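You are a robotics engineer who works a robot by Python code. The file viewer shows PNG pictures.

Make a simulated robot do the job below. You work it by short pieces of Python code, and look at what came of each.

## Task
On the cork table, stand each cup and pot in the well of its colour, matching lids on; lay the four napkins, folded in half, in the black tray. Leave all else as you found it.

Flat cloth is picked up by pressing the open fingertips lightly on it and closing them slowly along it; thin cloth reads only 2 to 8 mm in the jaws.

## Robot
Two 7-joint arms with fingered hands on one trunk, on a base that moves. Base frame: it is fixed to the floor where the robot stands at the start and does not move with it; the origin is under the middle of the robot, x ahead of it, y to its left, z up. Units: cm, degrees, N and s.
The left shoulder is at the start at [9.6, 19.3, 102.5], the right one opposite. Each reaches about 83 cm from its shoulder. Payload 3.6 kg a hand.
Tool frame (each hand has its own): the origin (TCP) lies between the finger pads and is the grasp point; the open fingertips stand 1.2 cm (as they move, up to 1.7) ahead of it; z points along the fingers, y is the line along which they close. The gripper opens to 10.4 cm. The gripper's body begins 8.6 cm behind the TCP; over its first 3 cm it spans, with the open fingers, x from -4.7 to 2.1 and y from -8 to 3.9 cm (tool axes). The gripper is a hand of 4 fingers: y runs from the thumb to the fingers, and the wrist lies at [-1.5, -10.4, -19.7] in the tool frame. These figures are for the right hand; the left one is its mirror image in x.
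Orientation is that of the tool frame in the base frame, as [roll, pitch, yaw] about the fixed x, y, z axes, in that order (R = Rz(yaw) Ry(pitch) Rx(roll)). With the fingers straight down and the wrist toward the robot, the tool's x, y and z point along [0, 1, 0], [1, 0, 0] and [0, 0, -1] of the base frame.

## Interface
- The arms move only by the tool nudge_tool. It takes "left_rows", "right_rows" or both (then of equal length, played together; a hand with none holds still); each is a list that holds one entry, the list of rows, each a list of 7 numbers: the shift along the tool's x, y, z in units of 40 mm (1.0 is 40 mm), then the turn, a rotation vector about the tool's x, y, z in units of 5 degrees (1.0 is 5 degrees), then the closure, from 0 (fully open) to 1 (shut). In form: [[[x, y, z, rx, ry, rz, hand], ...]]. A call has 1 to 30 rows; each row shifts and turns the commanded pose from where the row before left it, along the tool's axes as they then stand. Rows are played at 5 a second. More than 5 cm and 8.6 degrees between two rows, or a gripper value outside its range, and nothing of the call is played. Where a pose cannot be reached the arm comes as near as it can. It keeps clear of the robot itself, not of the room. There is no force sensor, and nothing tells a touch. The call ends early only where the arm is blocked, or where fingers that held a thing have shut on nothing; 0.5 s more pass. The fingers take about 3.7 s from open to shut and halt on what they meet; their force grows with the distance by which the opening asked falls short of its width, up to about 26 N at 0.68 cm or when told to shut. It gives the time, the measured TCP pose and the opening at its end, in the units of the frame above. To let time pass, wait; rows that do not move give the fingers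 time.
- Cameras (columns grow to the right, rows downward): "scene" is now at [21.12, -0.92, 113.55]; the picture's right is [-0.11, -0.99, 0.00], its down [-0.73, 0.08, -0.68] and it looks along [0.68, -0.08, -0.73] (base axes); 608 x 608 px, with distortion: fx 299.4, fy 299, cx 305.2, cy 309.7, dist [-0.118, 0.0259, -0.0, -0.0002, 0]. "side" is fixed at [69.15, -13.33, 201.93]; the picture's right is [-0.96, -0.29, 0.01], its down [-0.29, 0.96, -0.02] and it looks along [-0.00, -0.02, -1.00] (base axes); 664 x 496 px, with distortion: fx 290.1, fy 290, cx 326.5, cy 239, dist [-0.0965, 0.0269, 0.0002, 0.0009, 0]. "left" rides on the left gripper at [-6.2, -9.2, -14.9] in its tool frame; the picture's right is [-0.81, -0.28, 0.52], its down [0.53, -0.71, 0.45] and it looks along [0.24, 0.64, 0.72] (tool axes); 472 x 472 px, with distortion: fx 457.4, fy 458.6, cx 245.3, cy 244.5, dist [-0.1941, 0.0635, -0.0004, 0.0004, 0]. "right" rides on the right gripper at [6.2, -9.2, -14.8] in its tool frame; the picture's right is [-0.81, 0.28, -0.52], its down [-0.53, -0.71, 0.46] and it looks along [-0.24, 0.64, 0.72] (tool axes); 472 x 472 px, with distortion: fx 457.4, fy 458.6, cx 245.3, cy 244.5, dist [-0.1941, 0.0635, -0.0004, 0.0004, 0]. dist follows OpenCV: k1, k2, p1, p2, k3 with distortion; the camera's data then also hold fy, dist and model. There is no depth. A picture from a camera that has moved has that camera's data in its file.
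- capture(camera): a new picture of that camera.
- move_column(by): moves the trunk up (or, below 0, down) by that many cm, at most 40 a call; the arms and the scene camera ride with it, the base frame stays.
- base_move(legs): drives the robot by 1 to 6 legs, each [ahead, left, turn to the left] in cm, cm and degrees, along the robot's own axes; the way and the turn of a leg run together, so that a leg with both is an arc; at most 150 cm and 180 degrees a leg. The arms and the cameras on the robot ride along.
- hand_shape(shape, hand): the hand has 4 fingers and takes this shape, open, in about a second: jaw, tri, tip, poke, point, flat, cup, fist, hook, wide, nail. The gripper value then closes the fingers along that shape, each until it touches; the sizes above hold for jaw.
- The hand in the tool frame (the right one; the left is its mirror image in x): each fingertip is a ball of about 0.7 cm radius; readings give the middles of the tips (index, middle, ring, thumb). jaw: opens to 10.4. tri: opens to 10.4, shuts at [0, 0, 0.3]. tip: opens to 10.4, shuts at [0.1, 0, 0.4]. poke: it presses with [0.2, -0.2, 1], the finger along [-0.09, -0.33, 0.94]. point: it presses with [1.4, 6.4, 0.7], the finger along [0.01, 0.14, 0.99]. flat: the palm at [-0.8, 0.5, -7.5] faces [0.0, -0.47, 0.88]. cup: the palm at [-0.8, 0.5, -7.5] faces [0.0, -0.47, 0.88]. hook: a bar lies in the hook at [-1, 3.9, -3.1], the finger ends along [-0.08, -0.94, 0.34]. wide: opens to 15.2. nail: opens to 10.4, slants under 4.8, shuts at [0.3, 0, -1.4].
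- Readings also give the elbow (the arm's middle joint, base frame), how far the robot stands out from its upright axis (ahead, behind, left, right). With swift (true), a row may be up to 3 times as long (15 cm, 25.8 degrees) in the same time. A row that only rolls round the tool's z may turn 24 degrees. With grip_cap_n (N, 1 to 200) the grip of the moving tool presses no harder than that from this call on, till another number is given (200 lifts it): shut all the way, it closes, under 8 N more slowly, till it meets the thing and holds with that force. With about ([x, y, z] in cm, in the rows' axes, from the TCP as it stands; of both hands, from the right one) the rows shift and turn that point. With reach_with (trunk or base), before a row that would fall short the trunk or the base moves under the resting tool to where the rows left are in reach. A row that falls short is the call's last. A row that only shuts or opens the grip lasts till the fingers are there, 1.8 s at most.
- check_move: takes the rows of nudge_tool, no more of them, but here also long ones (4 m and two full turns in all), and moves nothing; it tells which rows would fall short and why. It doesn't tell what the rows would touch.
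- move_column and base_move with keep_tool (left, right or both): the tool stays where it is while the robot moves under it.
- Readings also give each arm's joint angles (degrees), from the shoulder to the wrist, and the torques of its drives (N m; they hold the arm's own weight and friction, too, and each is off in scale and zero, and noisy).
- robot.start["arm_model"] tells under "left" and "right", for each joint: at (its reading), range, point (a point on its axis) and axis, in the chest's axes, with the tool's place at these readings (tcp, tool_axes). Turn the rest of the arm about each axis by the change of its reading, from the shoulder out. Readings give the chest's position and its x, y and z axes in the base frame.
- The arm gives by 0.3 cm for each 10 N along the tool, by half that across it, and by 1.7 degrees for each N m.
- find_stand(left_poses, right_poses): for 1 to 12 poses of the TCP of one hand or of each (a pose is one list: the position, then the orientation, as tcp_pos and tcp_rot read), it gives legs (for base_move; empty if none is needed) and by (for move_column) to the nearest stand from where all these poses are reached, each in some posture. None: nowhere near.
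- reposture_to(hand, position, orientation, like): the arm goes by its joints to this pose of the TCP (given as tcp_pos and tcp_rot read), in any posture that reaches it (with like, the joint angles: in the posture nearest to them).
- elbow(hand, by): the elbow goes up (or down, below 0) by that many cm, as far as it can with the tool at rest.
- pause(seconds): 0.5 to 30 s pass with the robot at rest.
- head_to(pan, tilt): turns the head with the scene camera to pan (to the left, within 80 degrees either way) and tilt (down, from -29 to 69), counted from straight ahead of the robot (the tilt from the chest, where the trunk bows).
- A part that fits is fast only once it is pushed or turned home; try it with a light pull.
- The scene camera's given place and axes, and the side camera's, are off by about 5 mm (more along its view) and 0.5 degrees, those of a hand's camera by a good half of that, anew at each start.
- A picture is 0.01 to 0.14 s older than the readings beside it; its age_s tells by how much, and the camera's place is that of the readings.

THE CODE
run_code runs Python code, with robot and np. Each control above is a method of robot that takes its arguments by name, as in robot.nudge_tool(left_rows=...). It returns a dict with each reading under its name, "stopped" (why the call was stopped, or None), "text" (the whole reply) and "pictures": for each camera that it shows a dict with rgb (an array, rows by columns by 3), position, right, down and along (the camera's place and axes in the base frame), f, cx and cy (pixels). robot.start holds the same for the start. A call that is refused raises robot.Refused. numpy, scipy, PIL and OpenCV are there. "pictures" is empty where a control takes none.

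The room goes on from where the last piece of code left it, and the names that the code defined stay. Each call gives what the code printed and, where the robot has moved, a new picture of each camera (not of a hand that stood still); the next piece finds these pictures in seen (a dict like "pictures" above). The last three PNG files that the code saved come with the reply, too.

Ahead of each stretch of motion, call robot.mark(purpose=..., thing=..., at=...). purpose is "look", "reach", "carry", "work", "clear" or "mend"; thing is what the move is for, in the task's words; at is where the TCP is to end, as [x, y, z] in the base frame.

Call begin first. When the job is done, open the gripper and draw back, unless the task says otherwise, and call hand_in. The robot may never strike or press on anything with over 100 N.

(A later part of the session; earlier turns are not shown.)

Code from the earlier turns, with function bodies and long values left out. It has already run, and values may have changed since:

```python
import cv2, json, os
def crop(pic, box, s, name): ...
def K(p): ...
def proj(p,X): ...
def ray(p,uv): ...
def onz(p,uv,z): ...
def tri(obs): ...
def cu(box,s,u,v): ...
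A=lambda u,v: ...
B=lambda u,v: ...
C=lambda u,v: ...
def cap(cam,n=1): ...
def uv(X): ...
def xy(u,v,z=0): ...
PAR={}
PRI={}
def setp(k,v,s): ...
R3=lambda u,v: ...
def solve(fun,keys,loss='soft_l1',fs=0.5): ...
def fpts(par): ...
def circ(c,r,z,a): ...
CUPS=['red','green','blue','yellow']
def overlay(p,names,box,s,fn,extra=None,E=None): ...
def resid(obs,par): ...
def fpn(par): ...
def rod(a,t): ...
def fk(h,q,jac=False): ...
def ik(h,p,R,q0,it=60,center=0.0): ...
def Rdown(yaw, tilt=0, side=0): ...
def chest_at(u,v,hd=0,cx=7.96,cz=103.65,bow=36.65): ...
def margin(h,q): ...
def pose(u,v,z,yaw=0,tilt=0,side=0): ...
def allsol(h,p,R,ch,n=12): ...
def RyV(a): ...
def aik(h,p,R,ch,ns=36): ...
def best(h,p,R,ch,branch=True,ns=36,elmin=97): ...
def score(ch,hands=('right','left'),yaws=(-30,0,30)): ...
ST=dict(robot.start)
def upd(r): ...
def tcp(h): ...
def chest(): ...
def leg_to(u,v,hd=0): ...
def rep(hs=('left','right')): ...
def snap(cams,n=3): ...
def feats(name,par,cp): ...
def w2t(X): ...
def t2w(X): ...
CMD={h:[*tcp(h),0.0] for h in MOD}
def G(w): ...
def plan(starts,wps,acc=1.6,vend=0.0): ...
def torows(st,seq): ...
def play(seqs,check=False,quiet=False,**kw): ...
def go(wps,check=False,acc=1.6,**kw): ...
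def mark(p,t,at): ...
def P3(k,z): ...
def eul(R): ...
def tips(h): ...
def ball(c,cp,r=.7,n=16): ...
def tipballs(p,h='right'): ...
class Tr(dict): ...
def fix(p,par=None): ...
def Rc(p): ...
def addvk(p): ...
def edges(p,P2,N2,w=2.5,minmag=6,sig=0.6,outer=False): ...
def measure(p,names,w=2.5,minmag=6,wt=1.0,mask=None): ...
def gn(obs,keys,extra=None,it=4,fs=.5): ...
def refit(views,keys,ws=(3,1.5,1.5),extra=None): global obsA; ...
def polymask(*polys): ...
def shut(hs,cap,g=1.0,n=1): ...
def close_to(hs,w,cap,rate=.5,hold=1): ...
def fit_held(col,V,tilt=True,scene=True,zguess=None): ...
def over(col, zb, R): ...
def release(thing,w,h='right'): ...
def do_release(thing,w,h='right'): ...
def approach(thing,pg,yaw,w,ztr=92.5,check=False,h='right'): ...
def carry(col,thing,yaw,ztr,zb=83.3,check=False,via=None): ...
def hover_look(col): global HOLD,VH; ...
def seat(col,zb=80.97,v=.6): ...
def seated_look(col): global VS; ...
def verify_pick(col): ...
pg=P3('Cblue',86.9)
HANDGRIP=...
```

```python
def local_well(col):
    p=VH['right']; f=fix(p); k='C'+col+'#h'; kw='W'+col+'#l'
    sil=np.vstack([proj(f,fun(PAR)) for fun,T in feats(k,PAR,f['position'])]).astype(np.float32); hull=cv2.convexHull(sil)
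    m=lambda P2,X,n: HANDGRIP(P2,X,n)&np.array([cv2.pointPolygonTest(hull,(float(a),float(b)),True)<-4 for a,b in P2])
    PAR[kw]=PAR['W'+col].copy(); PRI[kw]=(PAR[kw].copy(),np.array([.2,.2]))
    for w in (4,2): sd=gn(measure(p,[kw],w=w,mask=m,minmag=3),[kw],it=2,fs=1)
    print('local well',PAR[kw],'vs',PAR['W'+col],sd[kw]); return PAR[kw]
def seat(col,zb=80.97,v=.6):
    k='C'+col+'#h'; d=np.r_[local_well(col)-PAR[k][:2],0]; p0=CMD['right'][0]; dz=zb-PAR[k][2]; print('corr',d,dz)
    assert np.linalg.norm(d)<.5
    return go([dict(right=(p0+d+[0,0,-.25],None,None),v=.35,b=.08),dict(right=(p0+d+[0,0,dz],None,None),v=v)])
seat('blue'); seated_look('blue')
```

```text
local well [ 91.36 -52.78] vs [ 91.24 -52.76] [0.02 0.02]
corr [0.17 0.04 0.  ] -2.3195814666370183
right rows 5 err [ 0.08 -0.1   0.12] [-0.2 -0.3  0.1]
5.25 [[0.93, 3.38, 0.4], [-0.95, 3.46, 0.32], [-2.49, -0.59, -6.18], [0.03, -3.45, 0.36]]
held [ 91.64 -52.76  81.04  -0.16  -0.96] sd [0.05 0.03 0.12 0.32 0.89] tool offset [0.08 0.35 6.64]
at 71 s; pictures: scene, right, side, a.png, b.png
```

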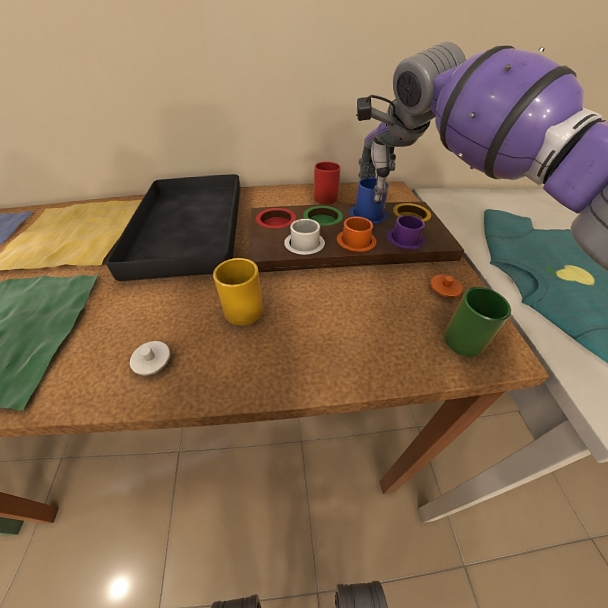

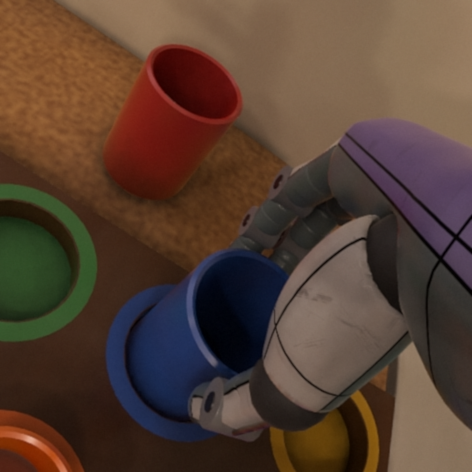

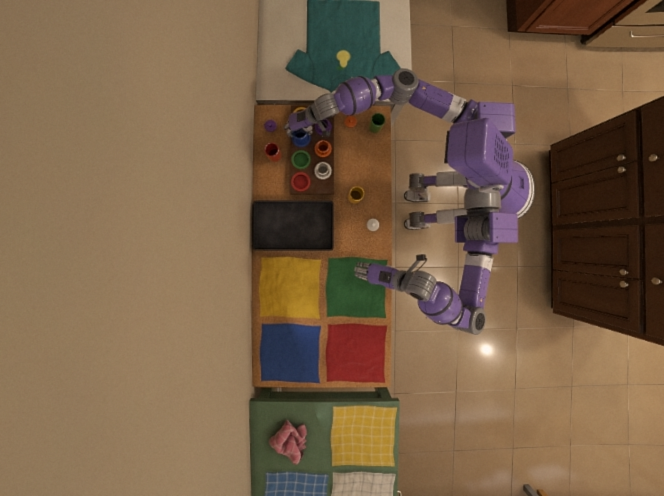

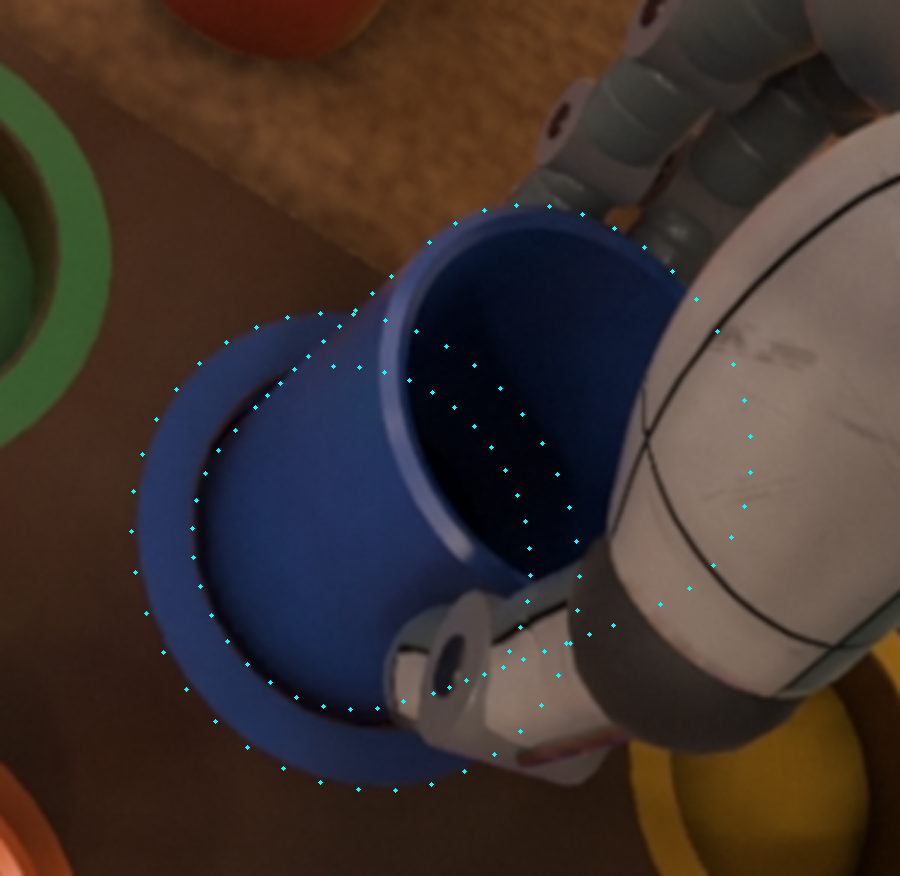

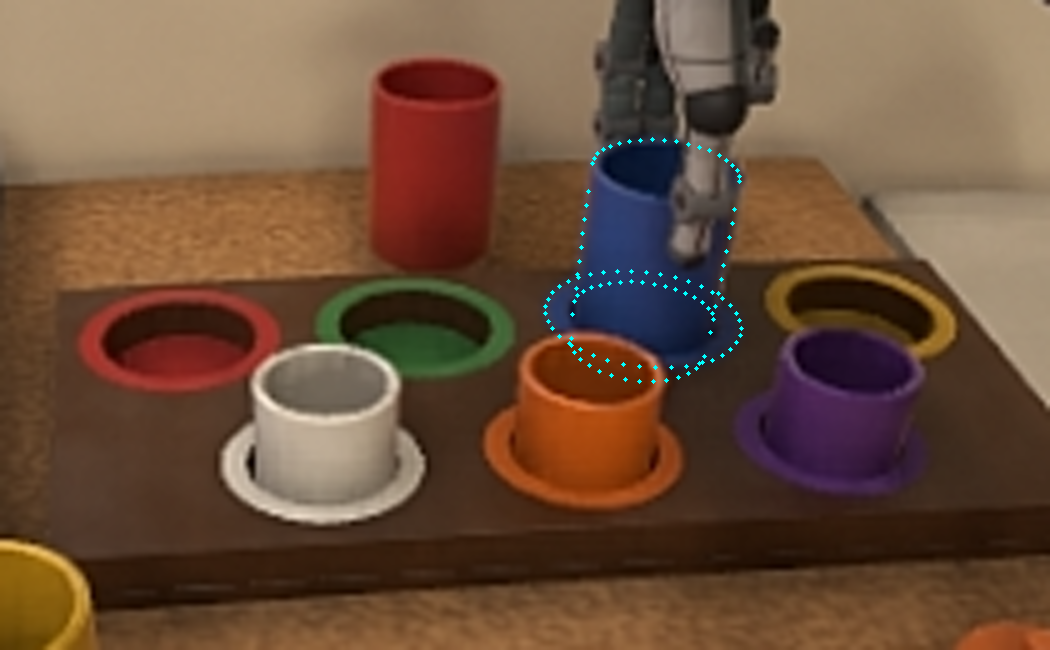

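```python
do_release('blue cup',7.4)
pg=P3('Cgreen',86.9)
r=approach('green cup',pg,55,7.9,ztr=93); rep(['right'])
off=verify_pick('green')
assert r['stopped'] is None and np.abs(off).max()<.3
close_to(['right'],4.75,4,hold=2)
assert ST['right_gripper_width']>4.9
HOLD=np.array([0.05,.18,6.56])
carry('green','green cup',5,94.3)
hover_look('green'); local_well('green')
```

```text
right rows 15 err [-0.02  0.   -0.03] [-0.  -0.1 -0.2]
t 75.9 stopped None base [ -3.95 -56.82] -0.3 chest [20.71, -53.26, 103.6]
right [ 40.14 -83.18  86.87] yaw 54.8 zaxis [0.001, -0.001, -1.0] w 8.1 q [115.4, 85.9, -69.9, 122.4, 106.3, -62.8, -20.5]
moved by [-0.02 -0.09] offset in tool [-0.03 -0.08]
right t 79.4 width 5.28 [[0.92, 3.43, 0.41], [-0.9, 3.32, 0.39], [-2.49, -0.49, -6.3], [-0.07, -3.42, 0.32]]
right rows 18 err [ 0.05 -0.06 -0.05] [-0.2  0.1  0. ]
5.22 [[0.92, 3.43, 0.41], [-0.9, 3.32, 0.39], [-2.49, -0.49, -6.3], [-0.07, -3.42, 0.32]]
held [ 88.51 -43.94  83.32  -1.23   0.26] sd [0.04 0.02 0.11 0.29 0.89] tool offset [0.01 0.1  6.49]
well [ 88.52 -43.81]
local well [ 88.58 -43.78] vs [ 88.52 -43.81] [0.02 0.02]
at 83 s; pictures: scene, right, side, c.png, a.png, b.png
```

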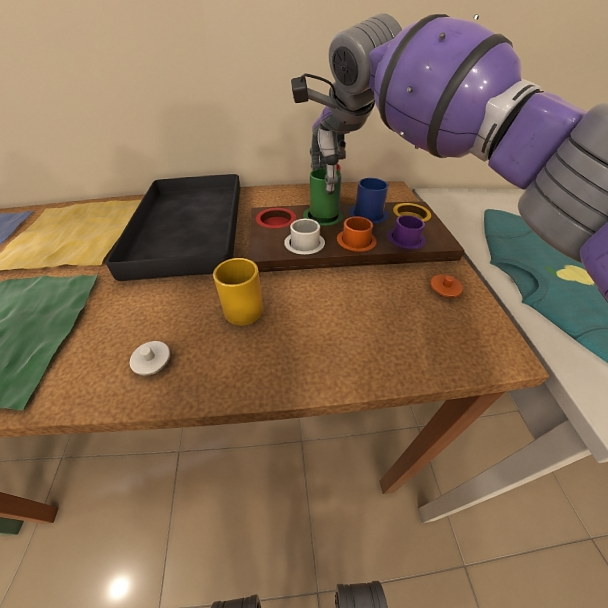

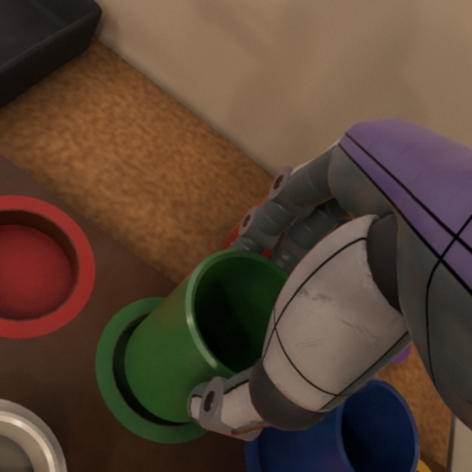

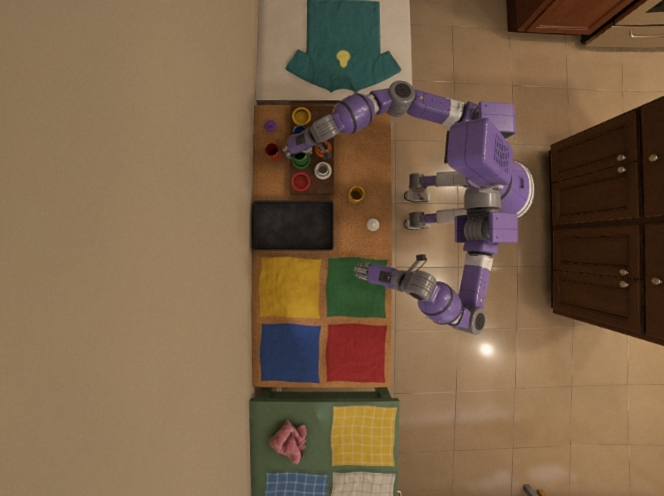

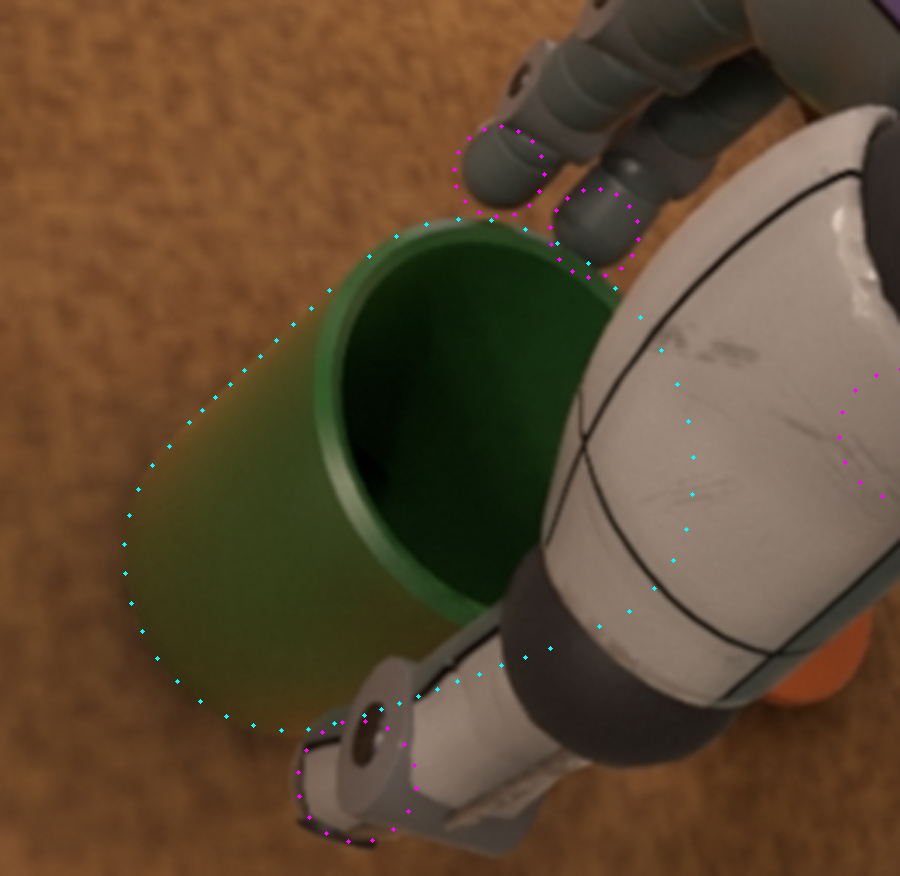

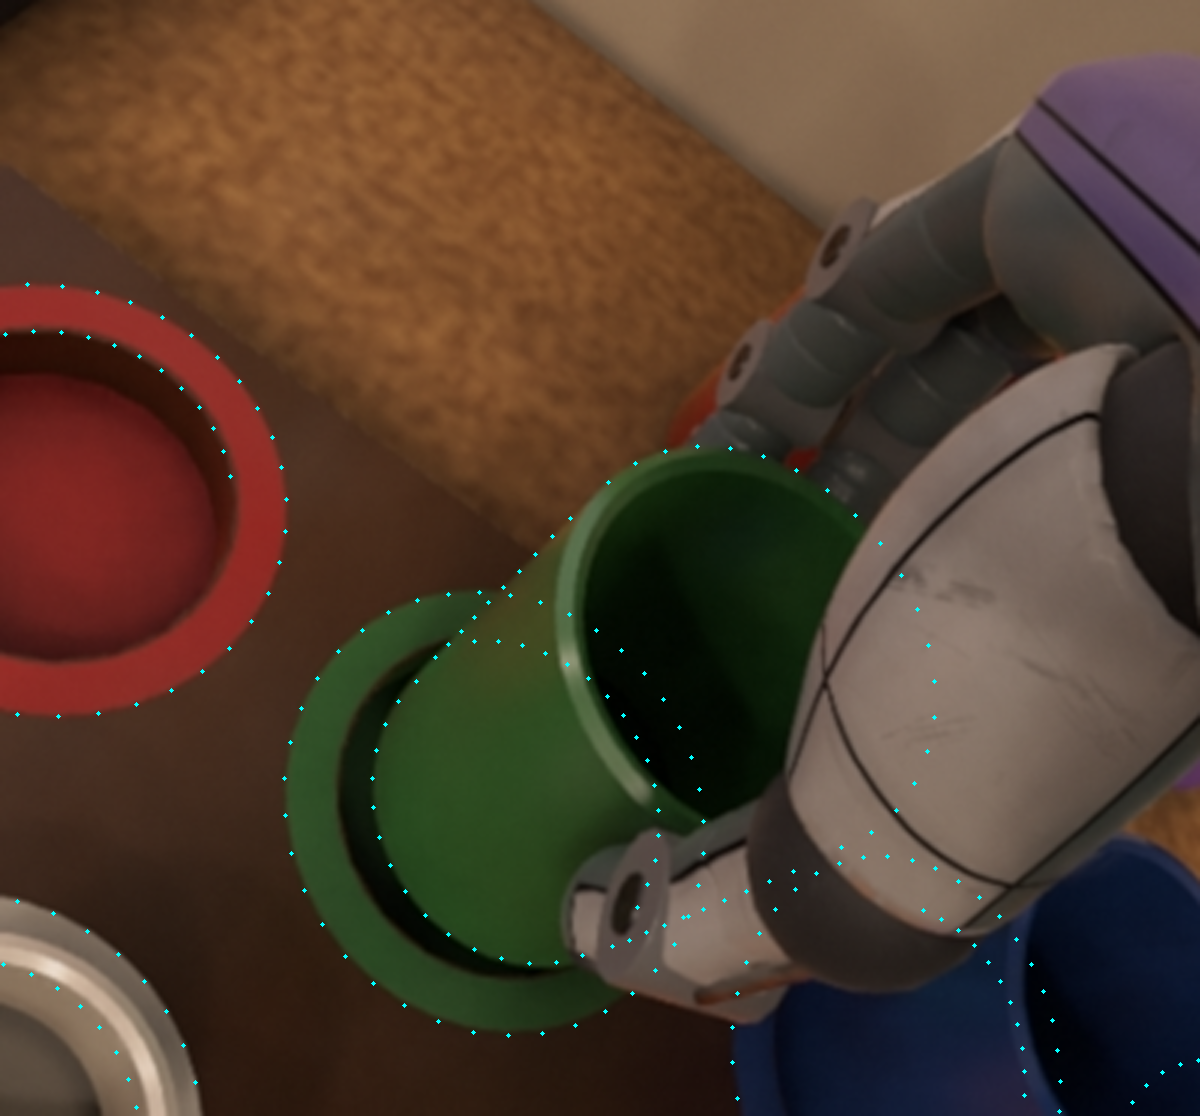

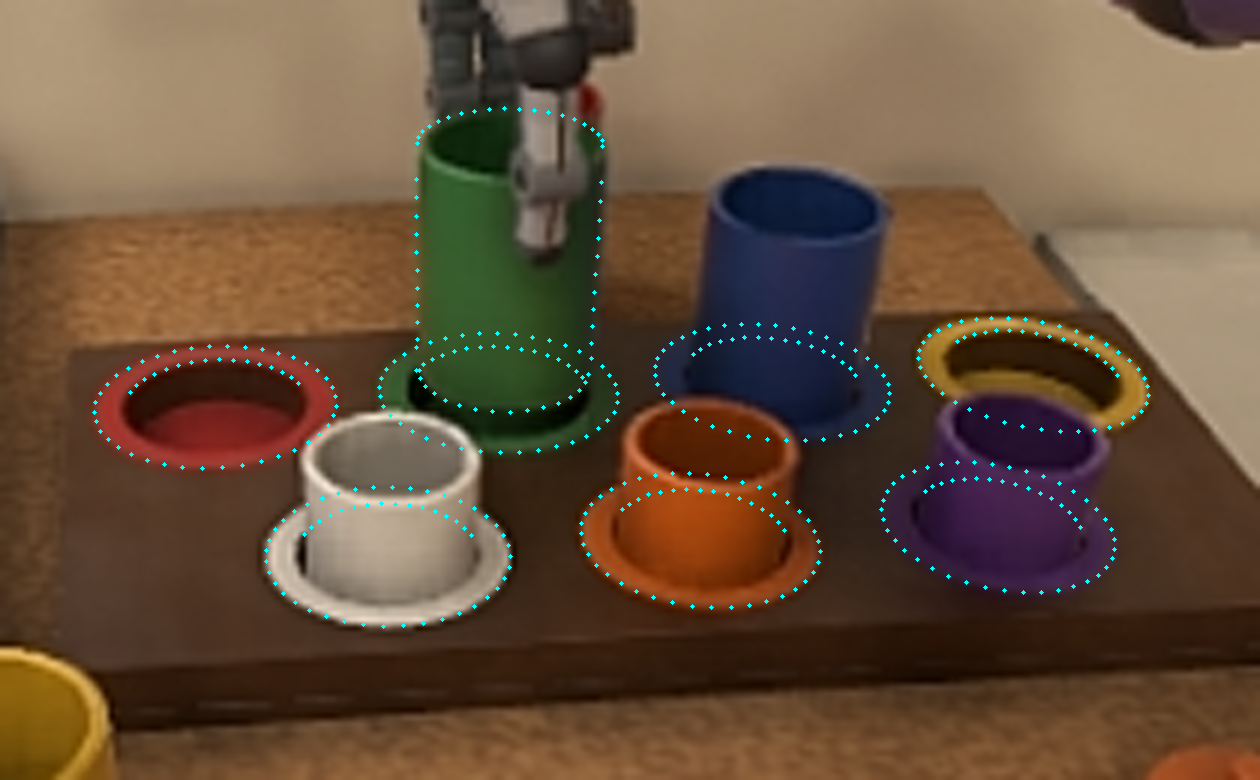

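```python
seat('green'); seated_look('green')
```

```text
local well [ 88.58 -43.78] vs [ 88.52 -43.81] [0.02 0.02]
corr [0.07 0.16 0.  ] -2.346338303193292
right rows 5 err [-0.    0.02  0.11] [-0.   0.1  0. ]
5.28 [[0.92, 3.43, 0.41], [-0.9, 3.32, 0.39], [-2.49, -0.49, -6.3], [-0.07, -3.42, 0.32]]
held [ 88.7  -43.61  81.07  -0.14  -0.95] sd [0.05 0.03 0.12 0.31 0.94] tool offset [0.03 0.3  6.55]
at 85 s; pictures: scene, right, side, a.png, b.png
```

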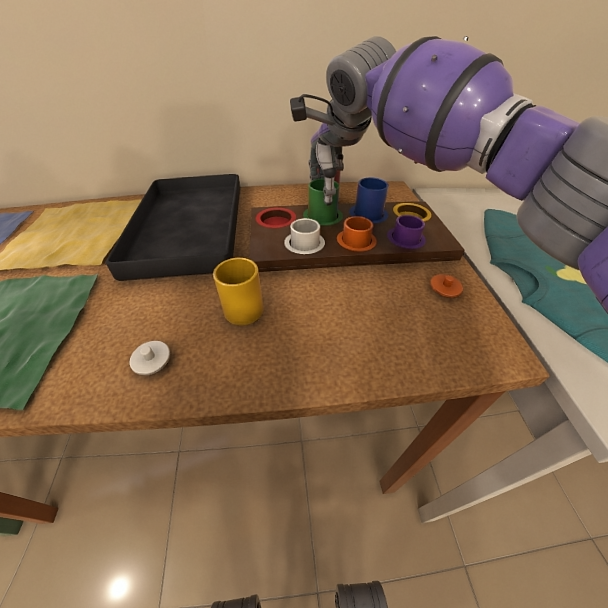

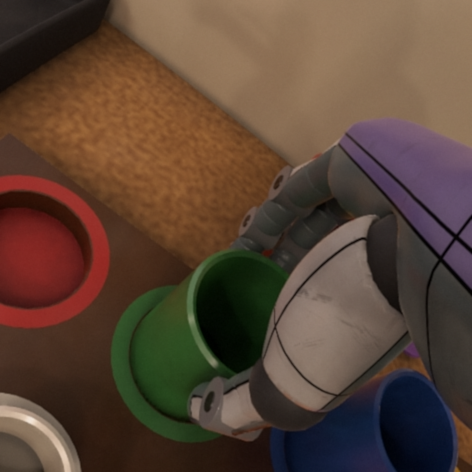

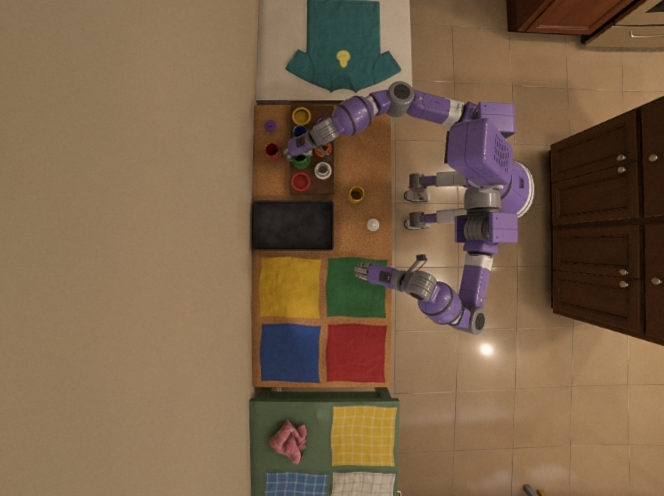

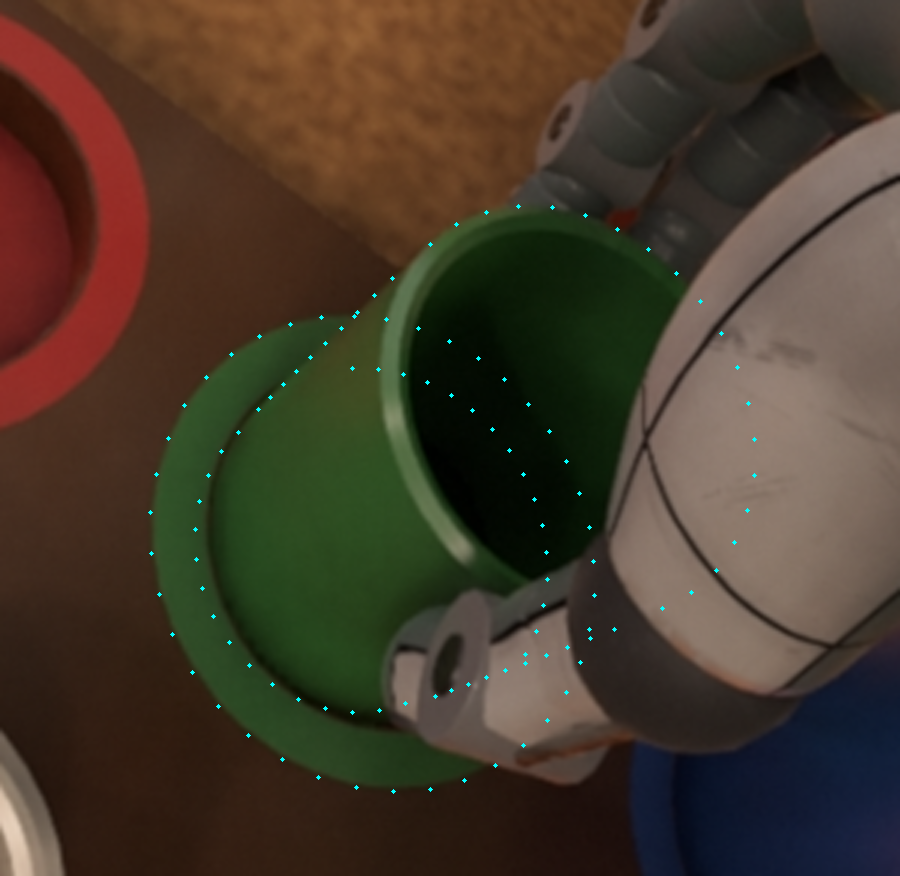

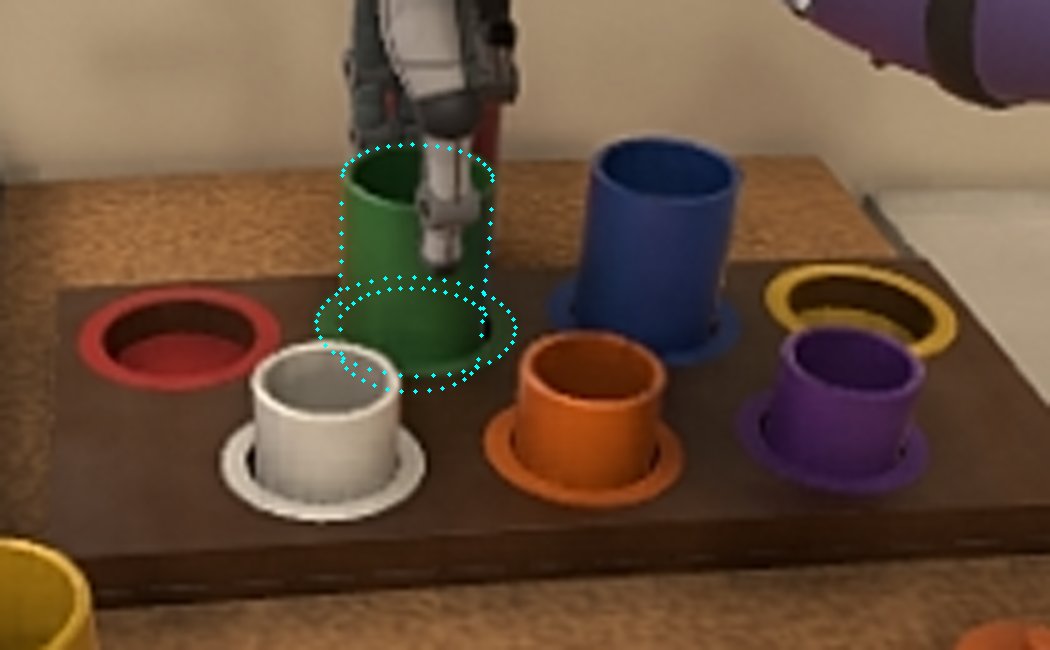

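```python
do_release('green cup',7.2)
pg=P3('Cyellow',86.9)
r=approach('yellow cup',pg,30,7.9,ztr=93); rep(['right'])
off=verify_pick('yellow')
assert r['stopped'] is None and np.abs(off).max()<.3
close_to(['right'],4.75,4,hold=2)
assert ST['right_gripper_width']>4.9
HOLD=np.array([0.04,.13,6.53])
carry('yellow','yellow cup',-10,96.8)
hover_look('yellow'); local_well('yellow')
```

```text
right rows 14 err [-0.05 -0.02 -0.02] [-0.1  0.1 -0.2]
t 89.7 stopped None base [ -3.95 -56.82] -0.3 chest [20.71, -53.26, 103.63]
right [ 48.99 -52.8   86.88] yaw 29.8 zaxis [-0.002, -0.001, -1.0] w 7.74 q [126.4, 25.9, -81.9, 110.2, 62.4, -76.1, 56.2]
moved by [-0.12  0.06] offset in tool [0.12 0.01]
right t 92.1 width 5.31 [[0.87, 3.52, 0.44], [-0.96, 3.6, 0.34], [-2.51, -0.63, -6.21], [0.05, -3.28, 0.3]]
right rows 22 err [ 0.03 -0.08 -0.09] [-0.2 -0.  -0.1]
5.31 [[0.87, 3.52, 0.44], [-0.96, 3.6, 0.34], [-2.51, -0.63, -6.21], [0.05, -3.28, 0.3]]
held [ 94.15 -61.54  83.29   1.45   0.24] sd [0.04 0.03 0.12 0.34 0.98] tool offset [0.31 0.25 6.45]
well [ 94.   -61.74]
local well [ 94.13 -61.75] vs [ 94.   -61.74] [0.02 0.02]
at 97 s; pictures: scene, right, side, c.png, a.png, b.png
```

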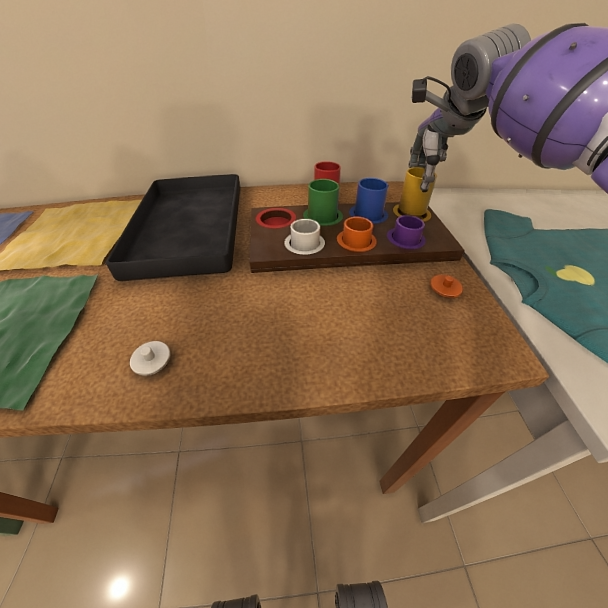

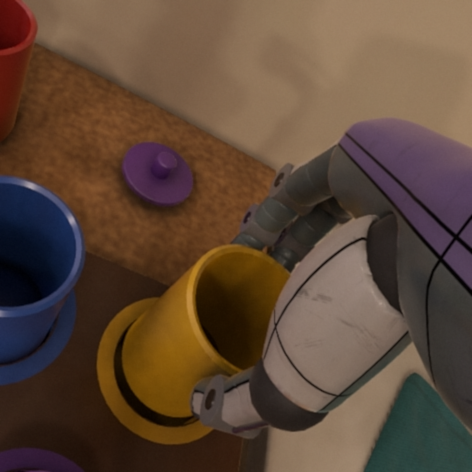

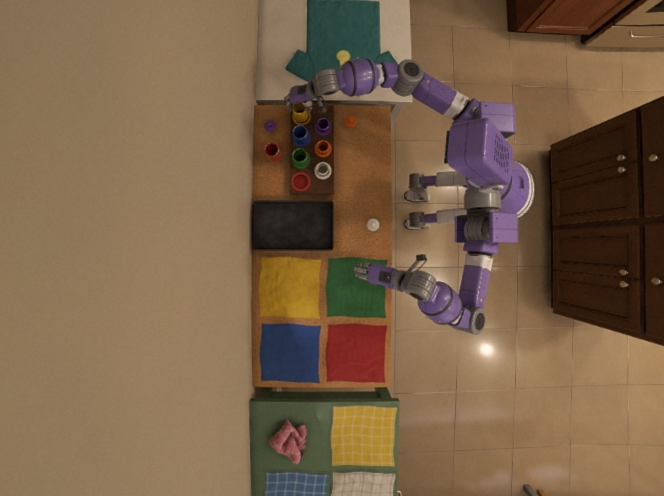

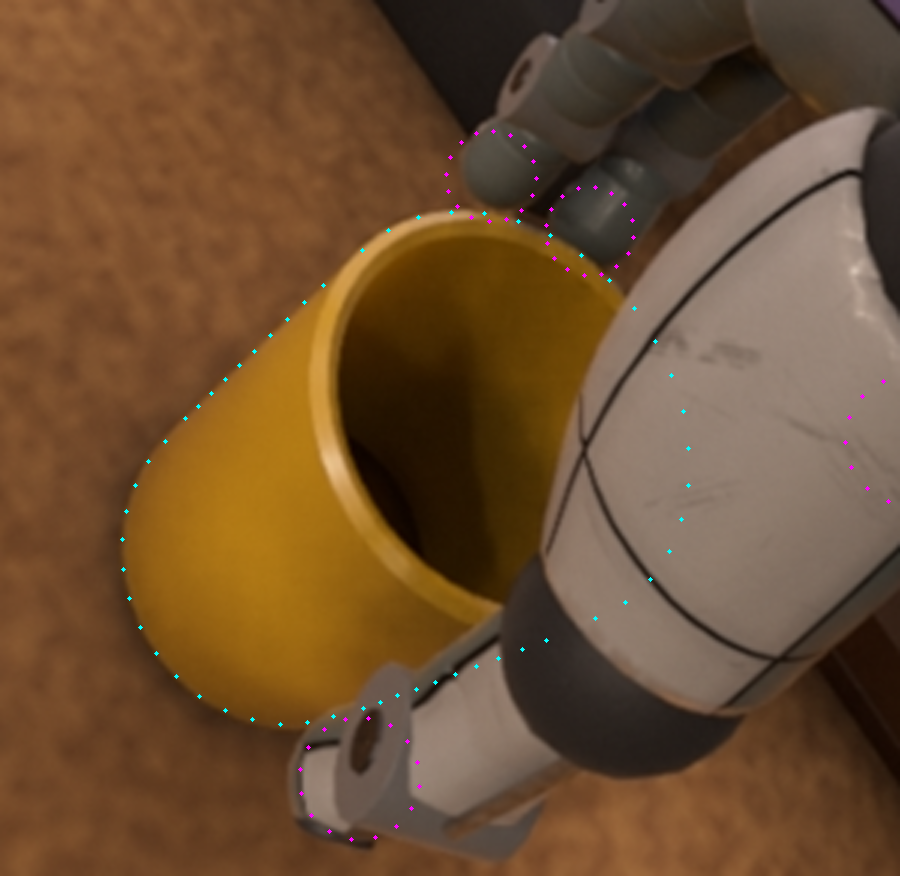

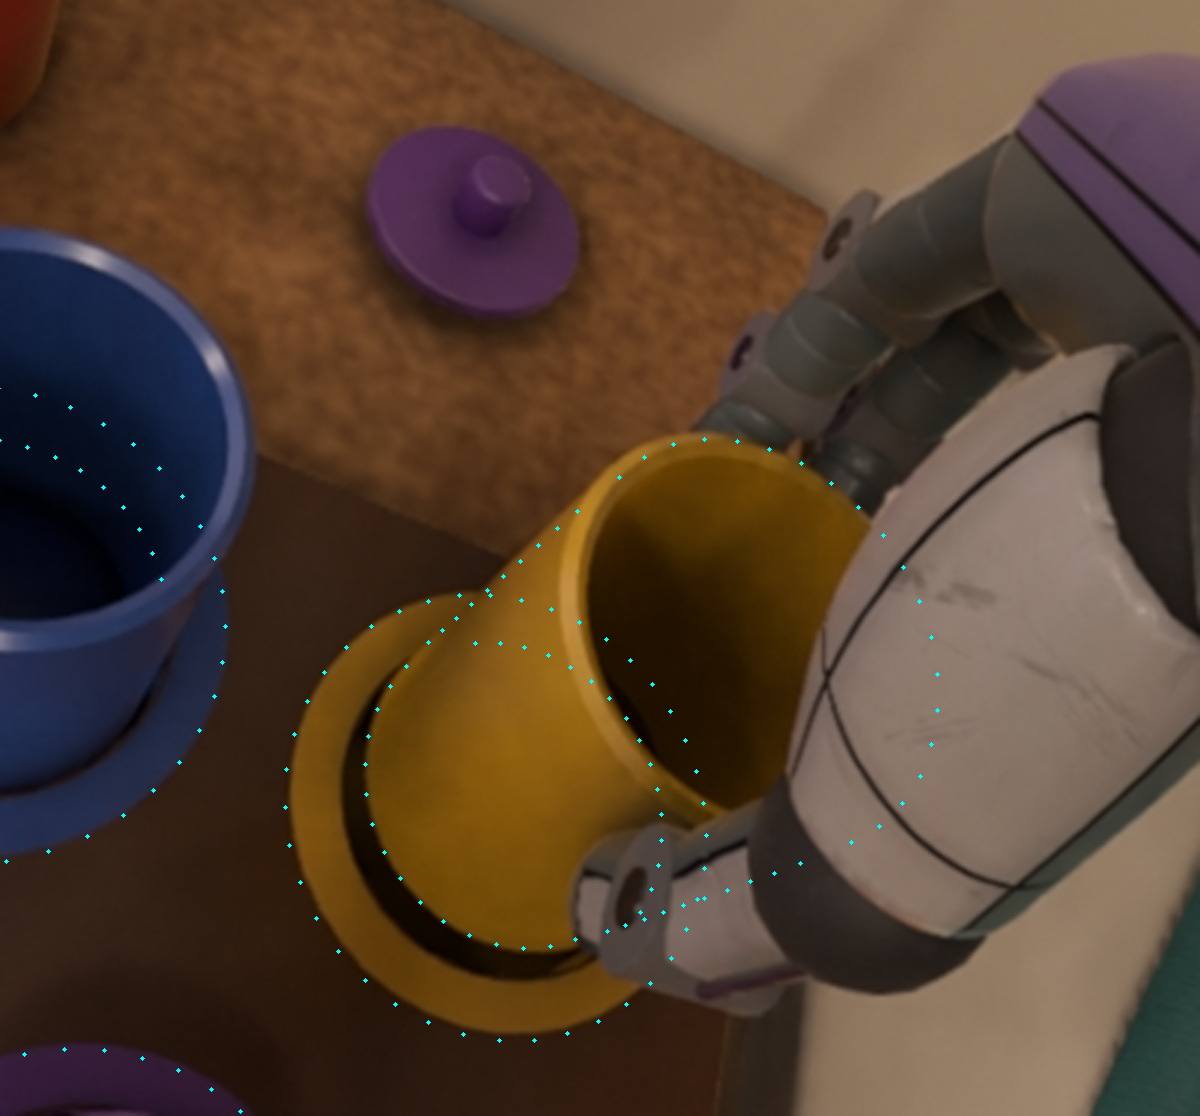

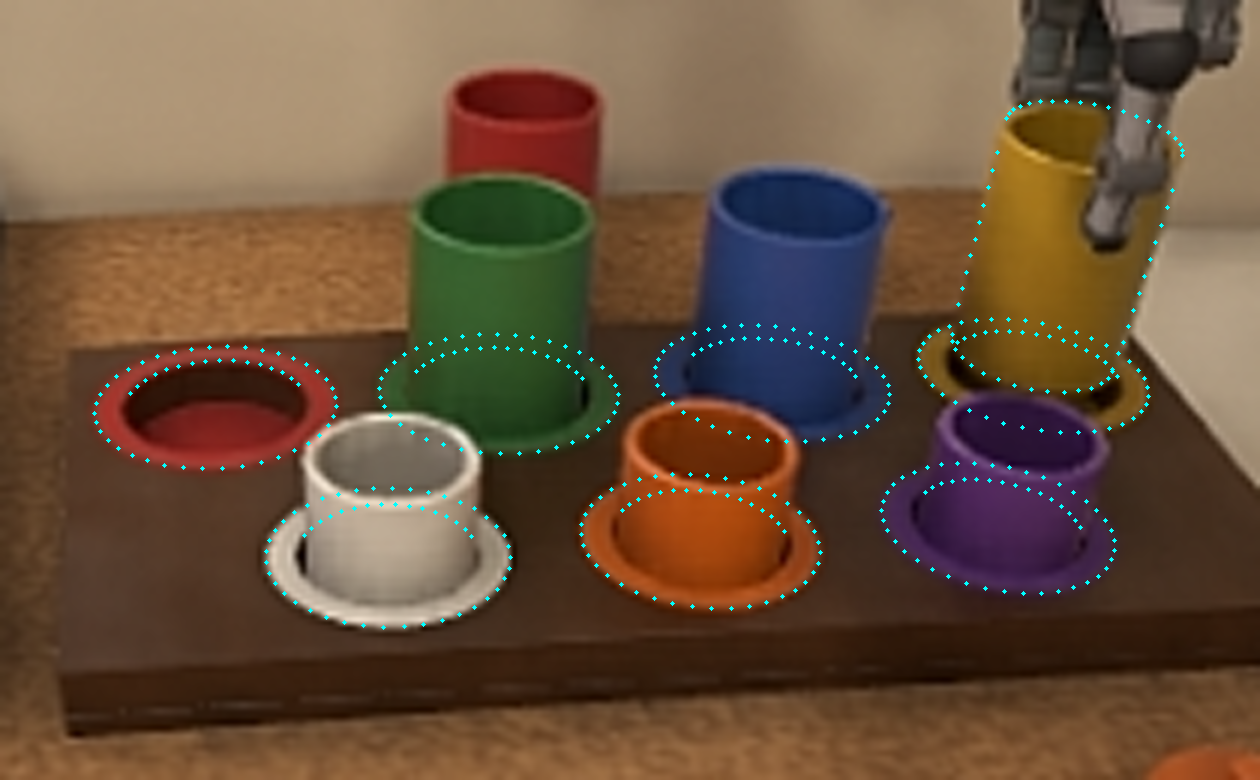

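```python
VLP=VH['right']
seat('yellow'); seated_look('yellow')
for u,v in [(8,-55),(10,-57),(12,-57),(10,-52),(12,-52),(14,-57)]:
    c2=chest_at(u,v)
    def ms(t,ys): return [round(min(best('right',xy(*t),Rdown(y),c2)[0],best('right',xy(t[0],t[1],t[2]+7),Rdown(y),c2)[0])) for y in ys]
    print(u,v,'red',ms((83.1,-70.4,87),(0,20,40)),'wred',ms((71.8,-58.5,88),(0,20,40)),'lp',ms((85,-83,82),(-20,0,20)),'lo',ms((50.6,-85,82),(30,60,90)),'lw',ms((41.3,-40.6,82),(45,70,90)),'pots',[ms((62.5,vv,87),(0,45,90)) for vv in(-63,-72.5,-82)])
```

```text
local well [ 94.13 -61.75] vs [ 94.   -61.74] [0.02 0.02]
corr [-0.01 -0.21  0.  ] -2.321906305897585
right rows 5 err [0.02 0.17 0.24] [ 0.  -0.1  0. ]
5.28 [[0.87, 3.53, 0.46], [-0.83, 3.36, 0.45], [-2.51, -0.63, -6.21], [-0.04, -3.28, 0.42]]
held [ 94.26 -61.73  81.35  -1.95  -0.11] sd [0.06 0.03 0.14 0.49 1.18] tool offset [0.05 0.43 6.41]
8 -55 red [38, 32, 12] wred [29, 35, 38] lp [29, 26, 6] lo [19, 38, 31] lw [21, 25, 33] pots [[25, 40, 36], [26, 39, 31], [34, 36, 26]]
10 -57 red [37, 41, 30] wred [29, 35, 39] lp [40, 40, 30] lo [10, 28, 33] lw [23, 25, 33] pots [[23, 37, 36], [27, 42, 32], [31, 37, 26]]
12 -57 red [35, 39, 41] wred [27, 35, 40] lp [40, 44, 41] lo [5, 23, 30] lw [20, 21, 29] pots [[21, 36, 37], [22, 36, 33], [24, 39, 26]]
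10 -52 red [37, 40, 28] wred [28, 36, 39] lp [38, 35, 21] lo [20, 39, 30] lw [9, 13, 21] pots [[25, 39, 36], [28, 40, 32], [36, 39, 22]]
12 -52 red [37, 41, 39] wred [26, 34, 38] lp [41, 45, 34] lo [15, 34, 31] lw [6, 9, 16] pots [[22, 35, 36], [22, 40, 31], [29, 40, 24]]
14 -57 red [35, 38, 42] wred [24, 33, 38] lp [38, 45, 46] lo [-99, 17, 33] lw [17, 18, 24] pots [[22, 30, 38], [15, 29, 35], [18, 38, 28]]
at 98 s; pictures: scene, right, side, a.png, b.png
```

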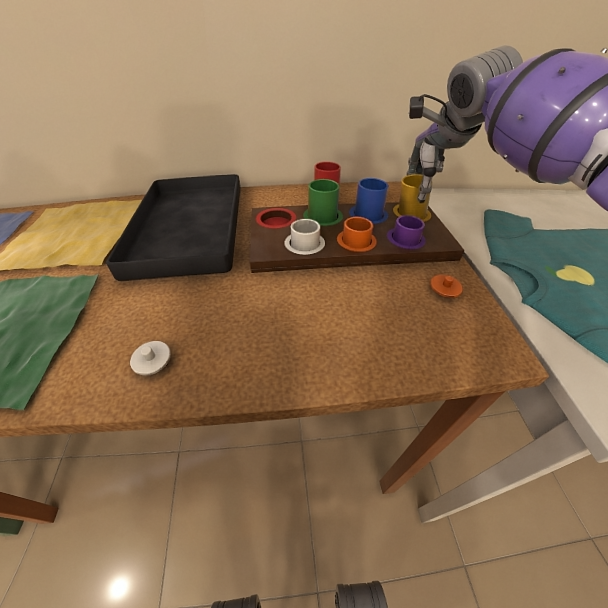

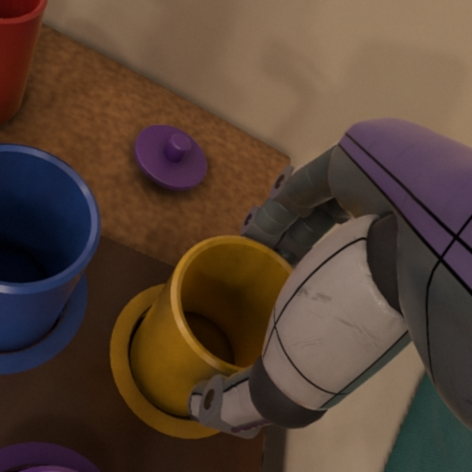

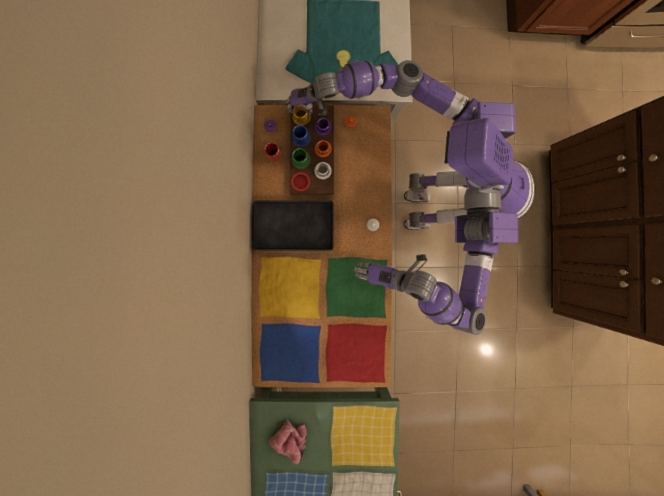

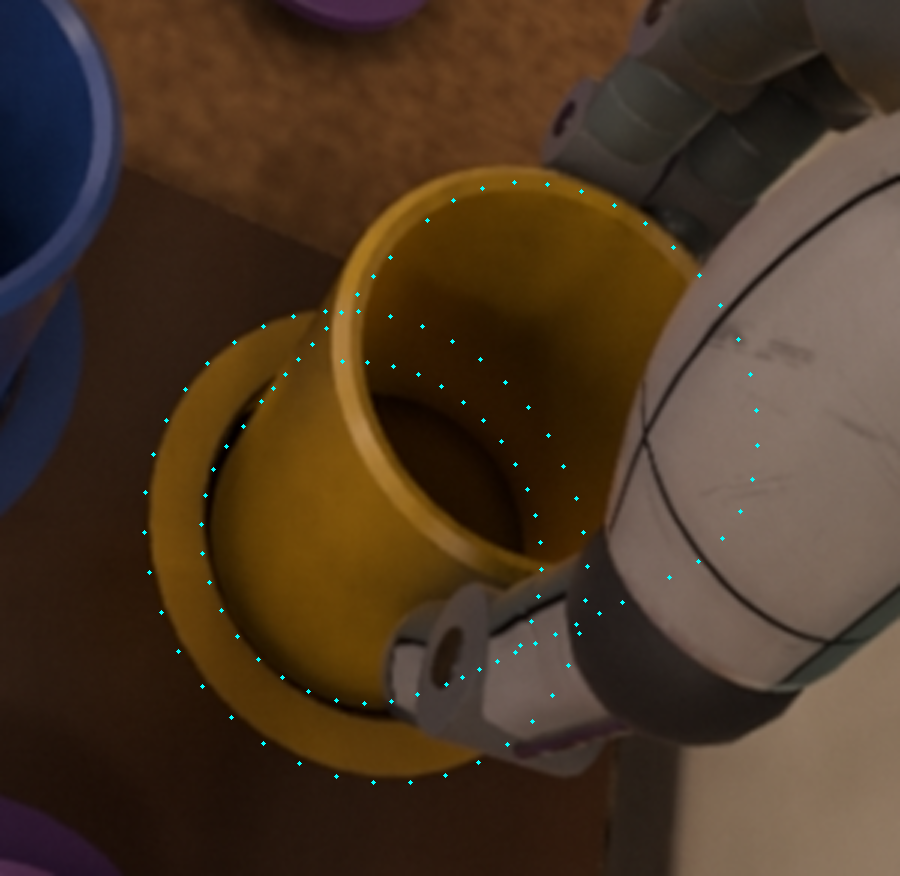

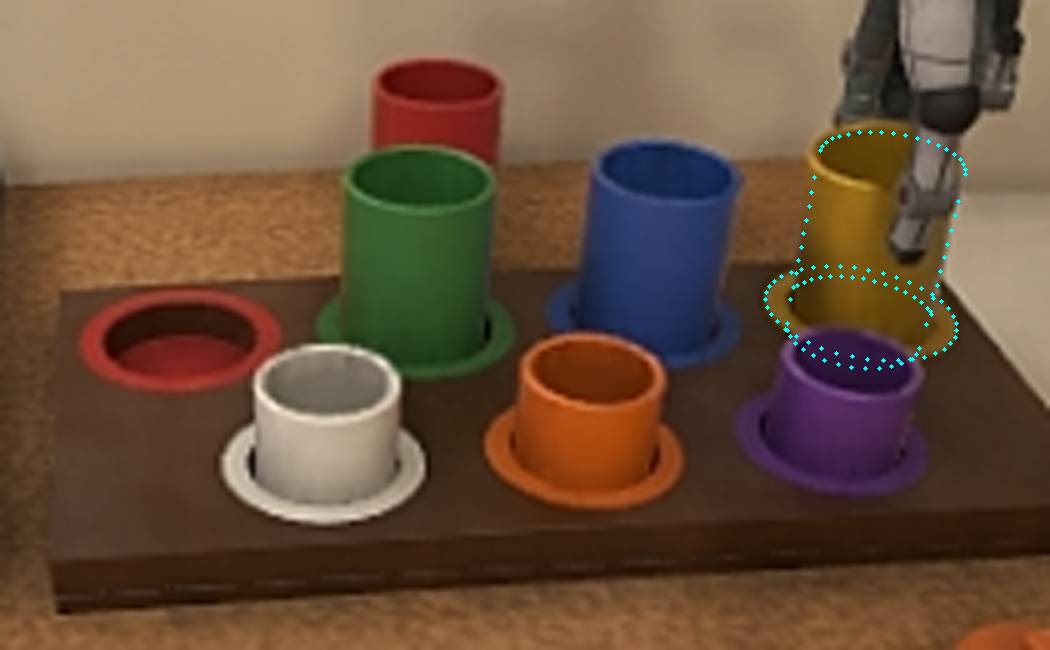

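```python
VS=snap(['right','scene','side'],4)
k='Cyellow#h'
def feats_rim(name):
    a=np.linspace(0,2*np.pi,48,endpoint=False)
    return a
# fit top rim (outer and inner circle) and sides only
f=fix(VS['right'])
top=onz(f,[cu((60,180),3,520,370)],89.6)[0]; print(top)
PAR[k]=np.array([94.1,-61.8,82.0,-4,0]); PRI[k]=(PAR[k].copy(),np.array([.5,.5,.8,5,5]))
mR=lambda P2,X,n: HANDGRIP(P2,X,n)&(X[:,2]>83.2)
mS=lambda P2,X,n: (X[:,2]>83.5)&~((P2[:,0]>419)&(P2[:,1]<190)&(P2[:,0]<436))
for w in (10,6,3,2): sd=gn(measure(VS['right'],[k],w=w,mask=mR)+measure(VS['scene'],[k],w=max(1.5,w/3),mask=mS),[k],it=3,fs=max(.7,w/4))
print(PAR[k],sd[k],PAR['Wyellow#l'],tcp('right')[0])
overlay(VS['right'],[k],(60,180,360,472),4,'a.png'); crop(VS['scene'],(380,155,450,235),12,'b.png'); overlay(VS['scene'],[k],(380,155,450,235),12,'c.png')
```

```text
[ 93.25 -60.56  89.6 ]
[ 93.86 -61.8   81.65  -6.61  -1.  ] [0.34 0.08 0.13 0.75 2.67] [ 94.13 -61.75] [ 93.79 -61.92  87.75]
at 98 s; pictures: a.png, b.png, c.png
```

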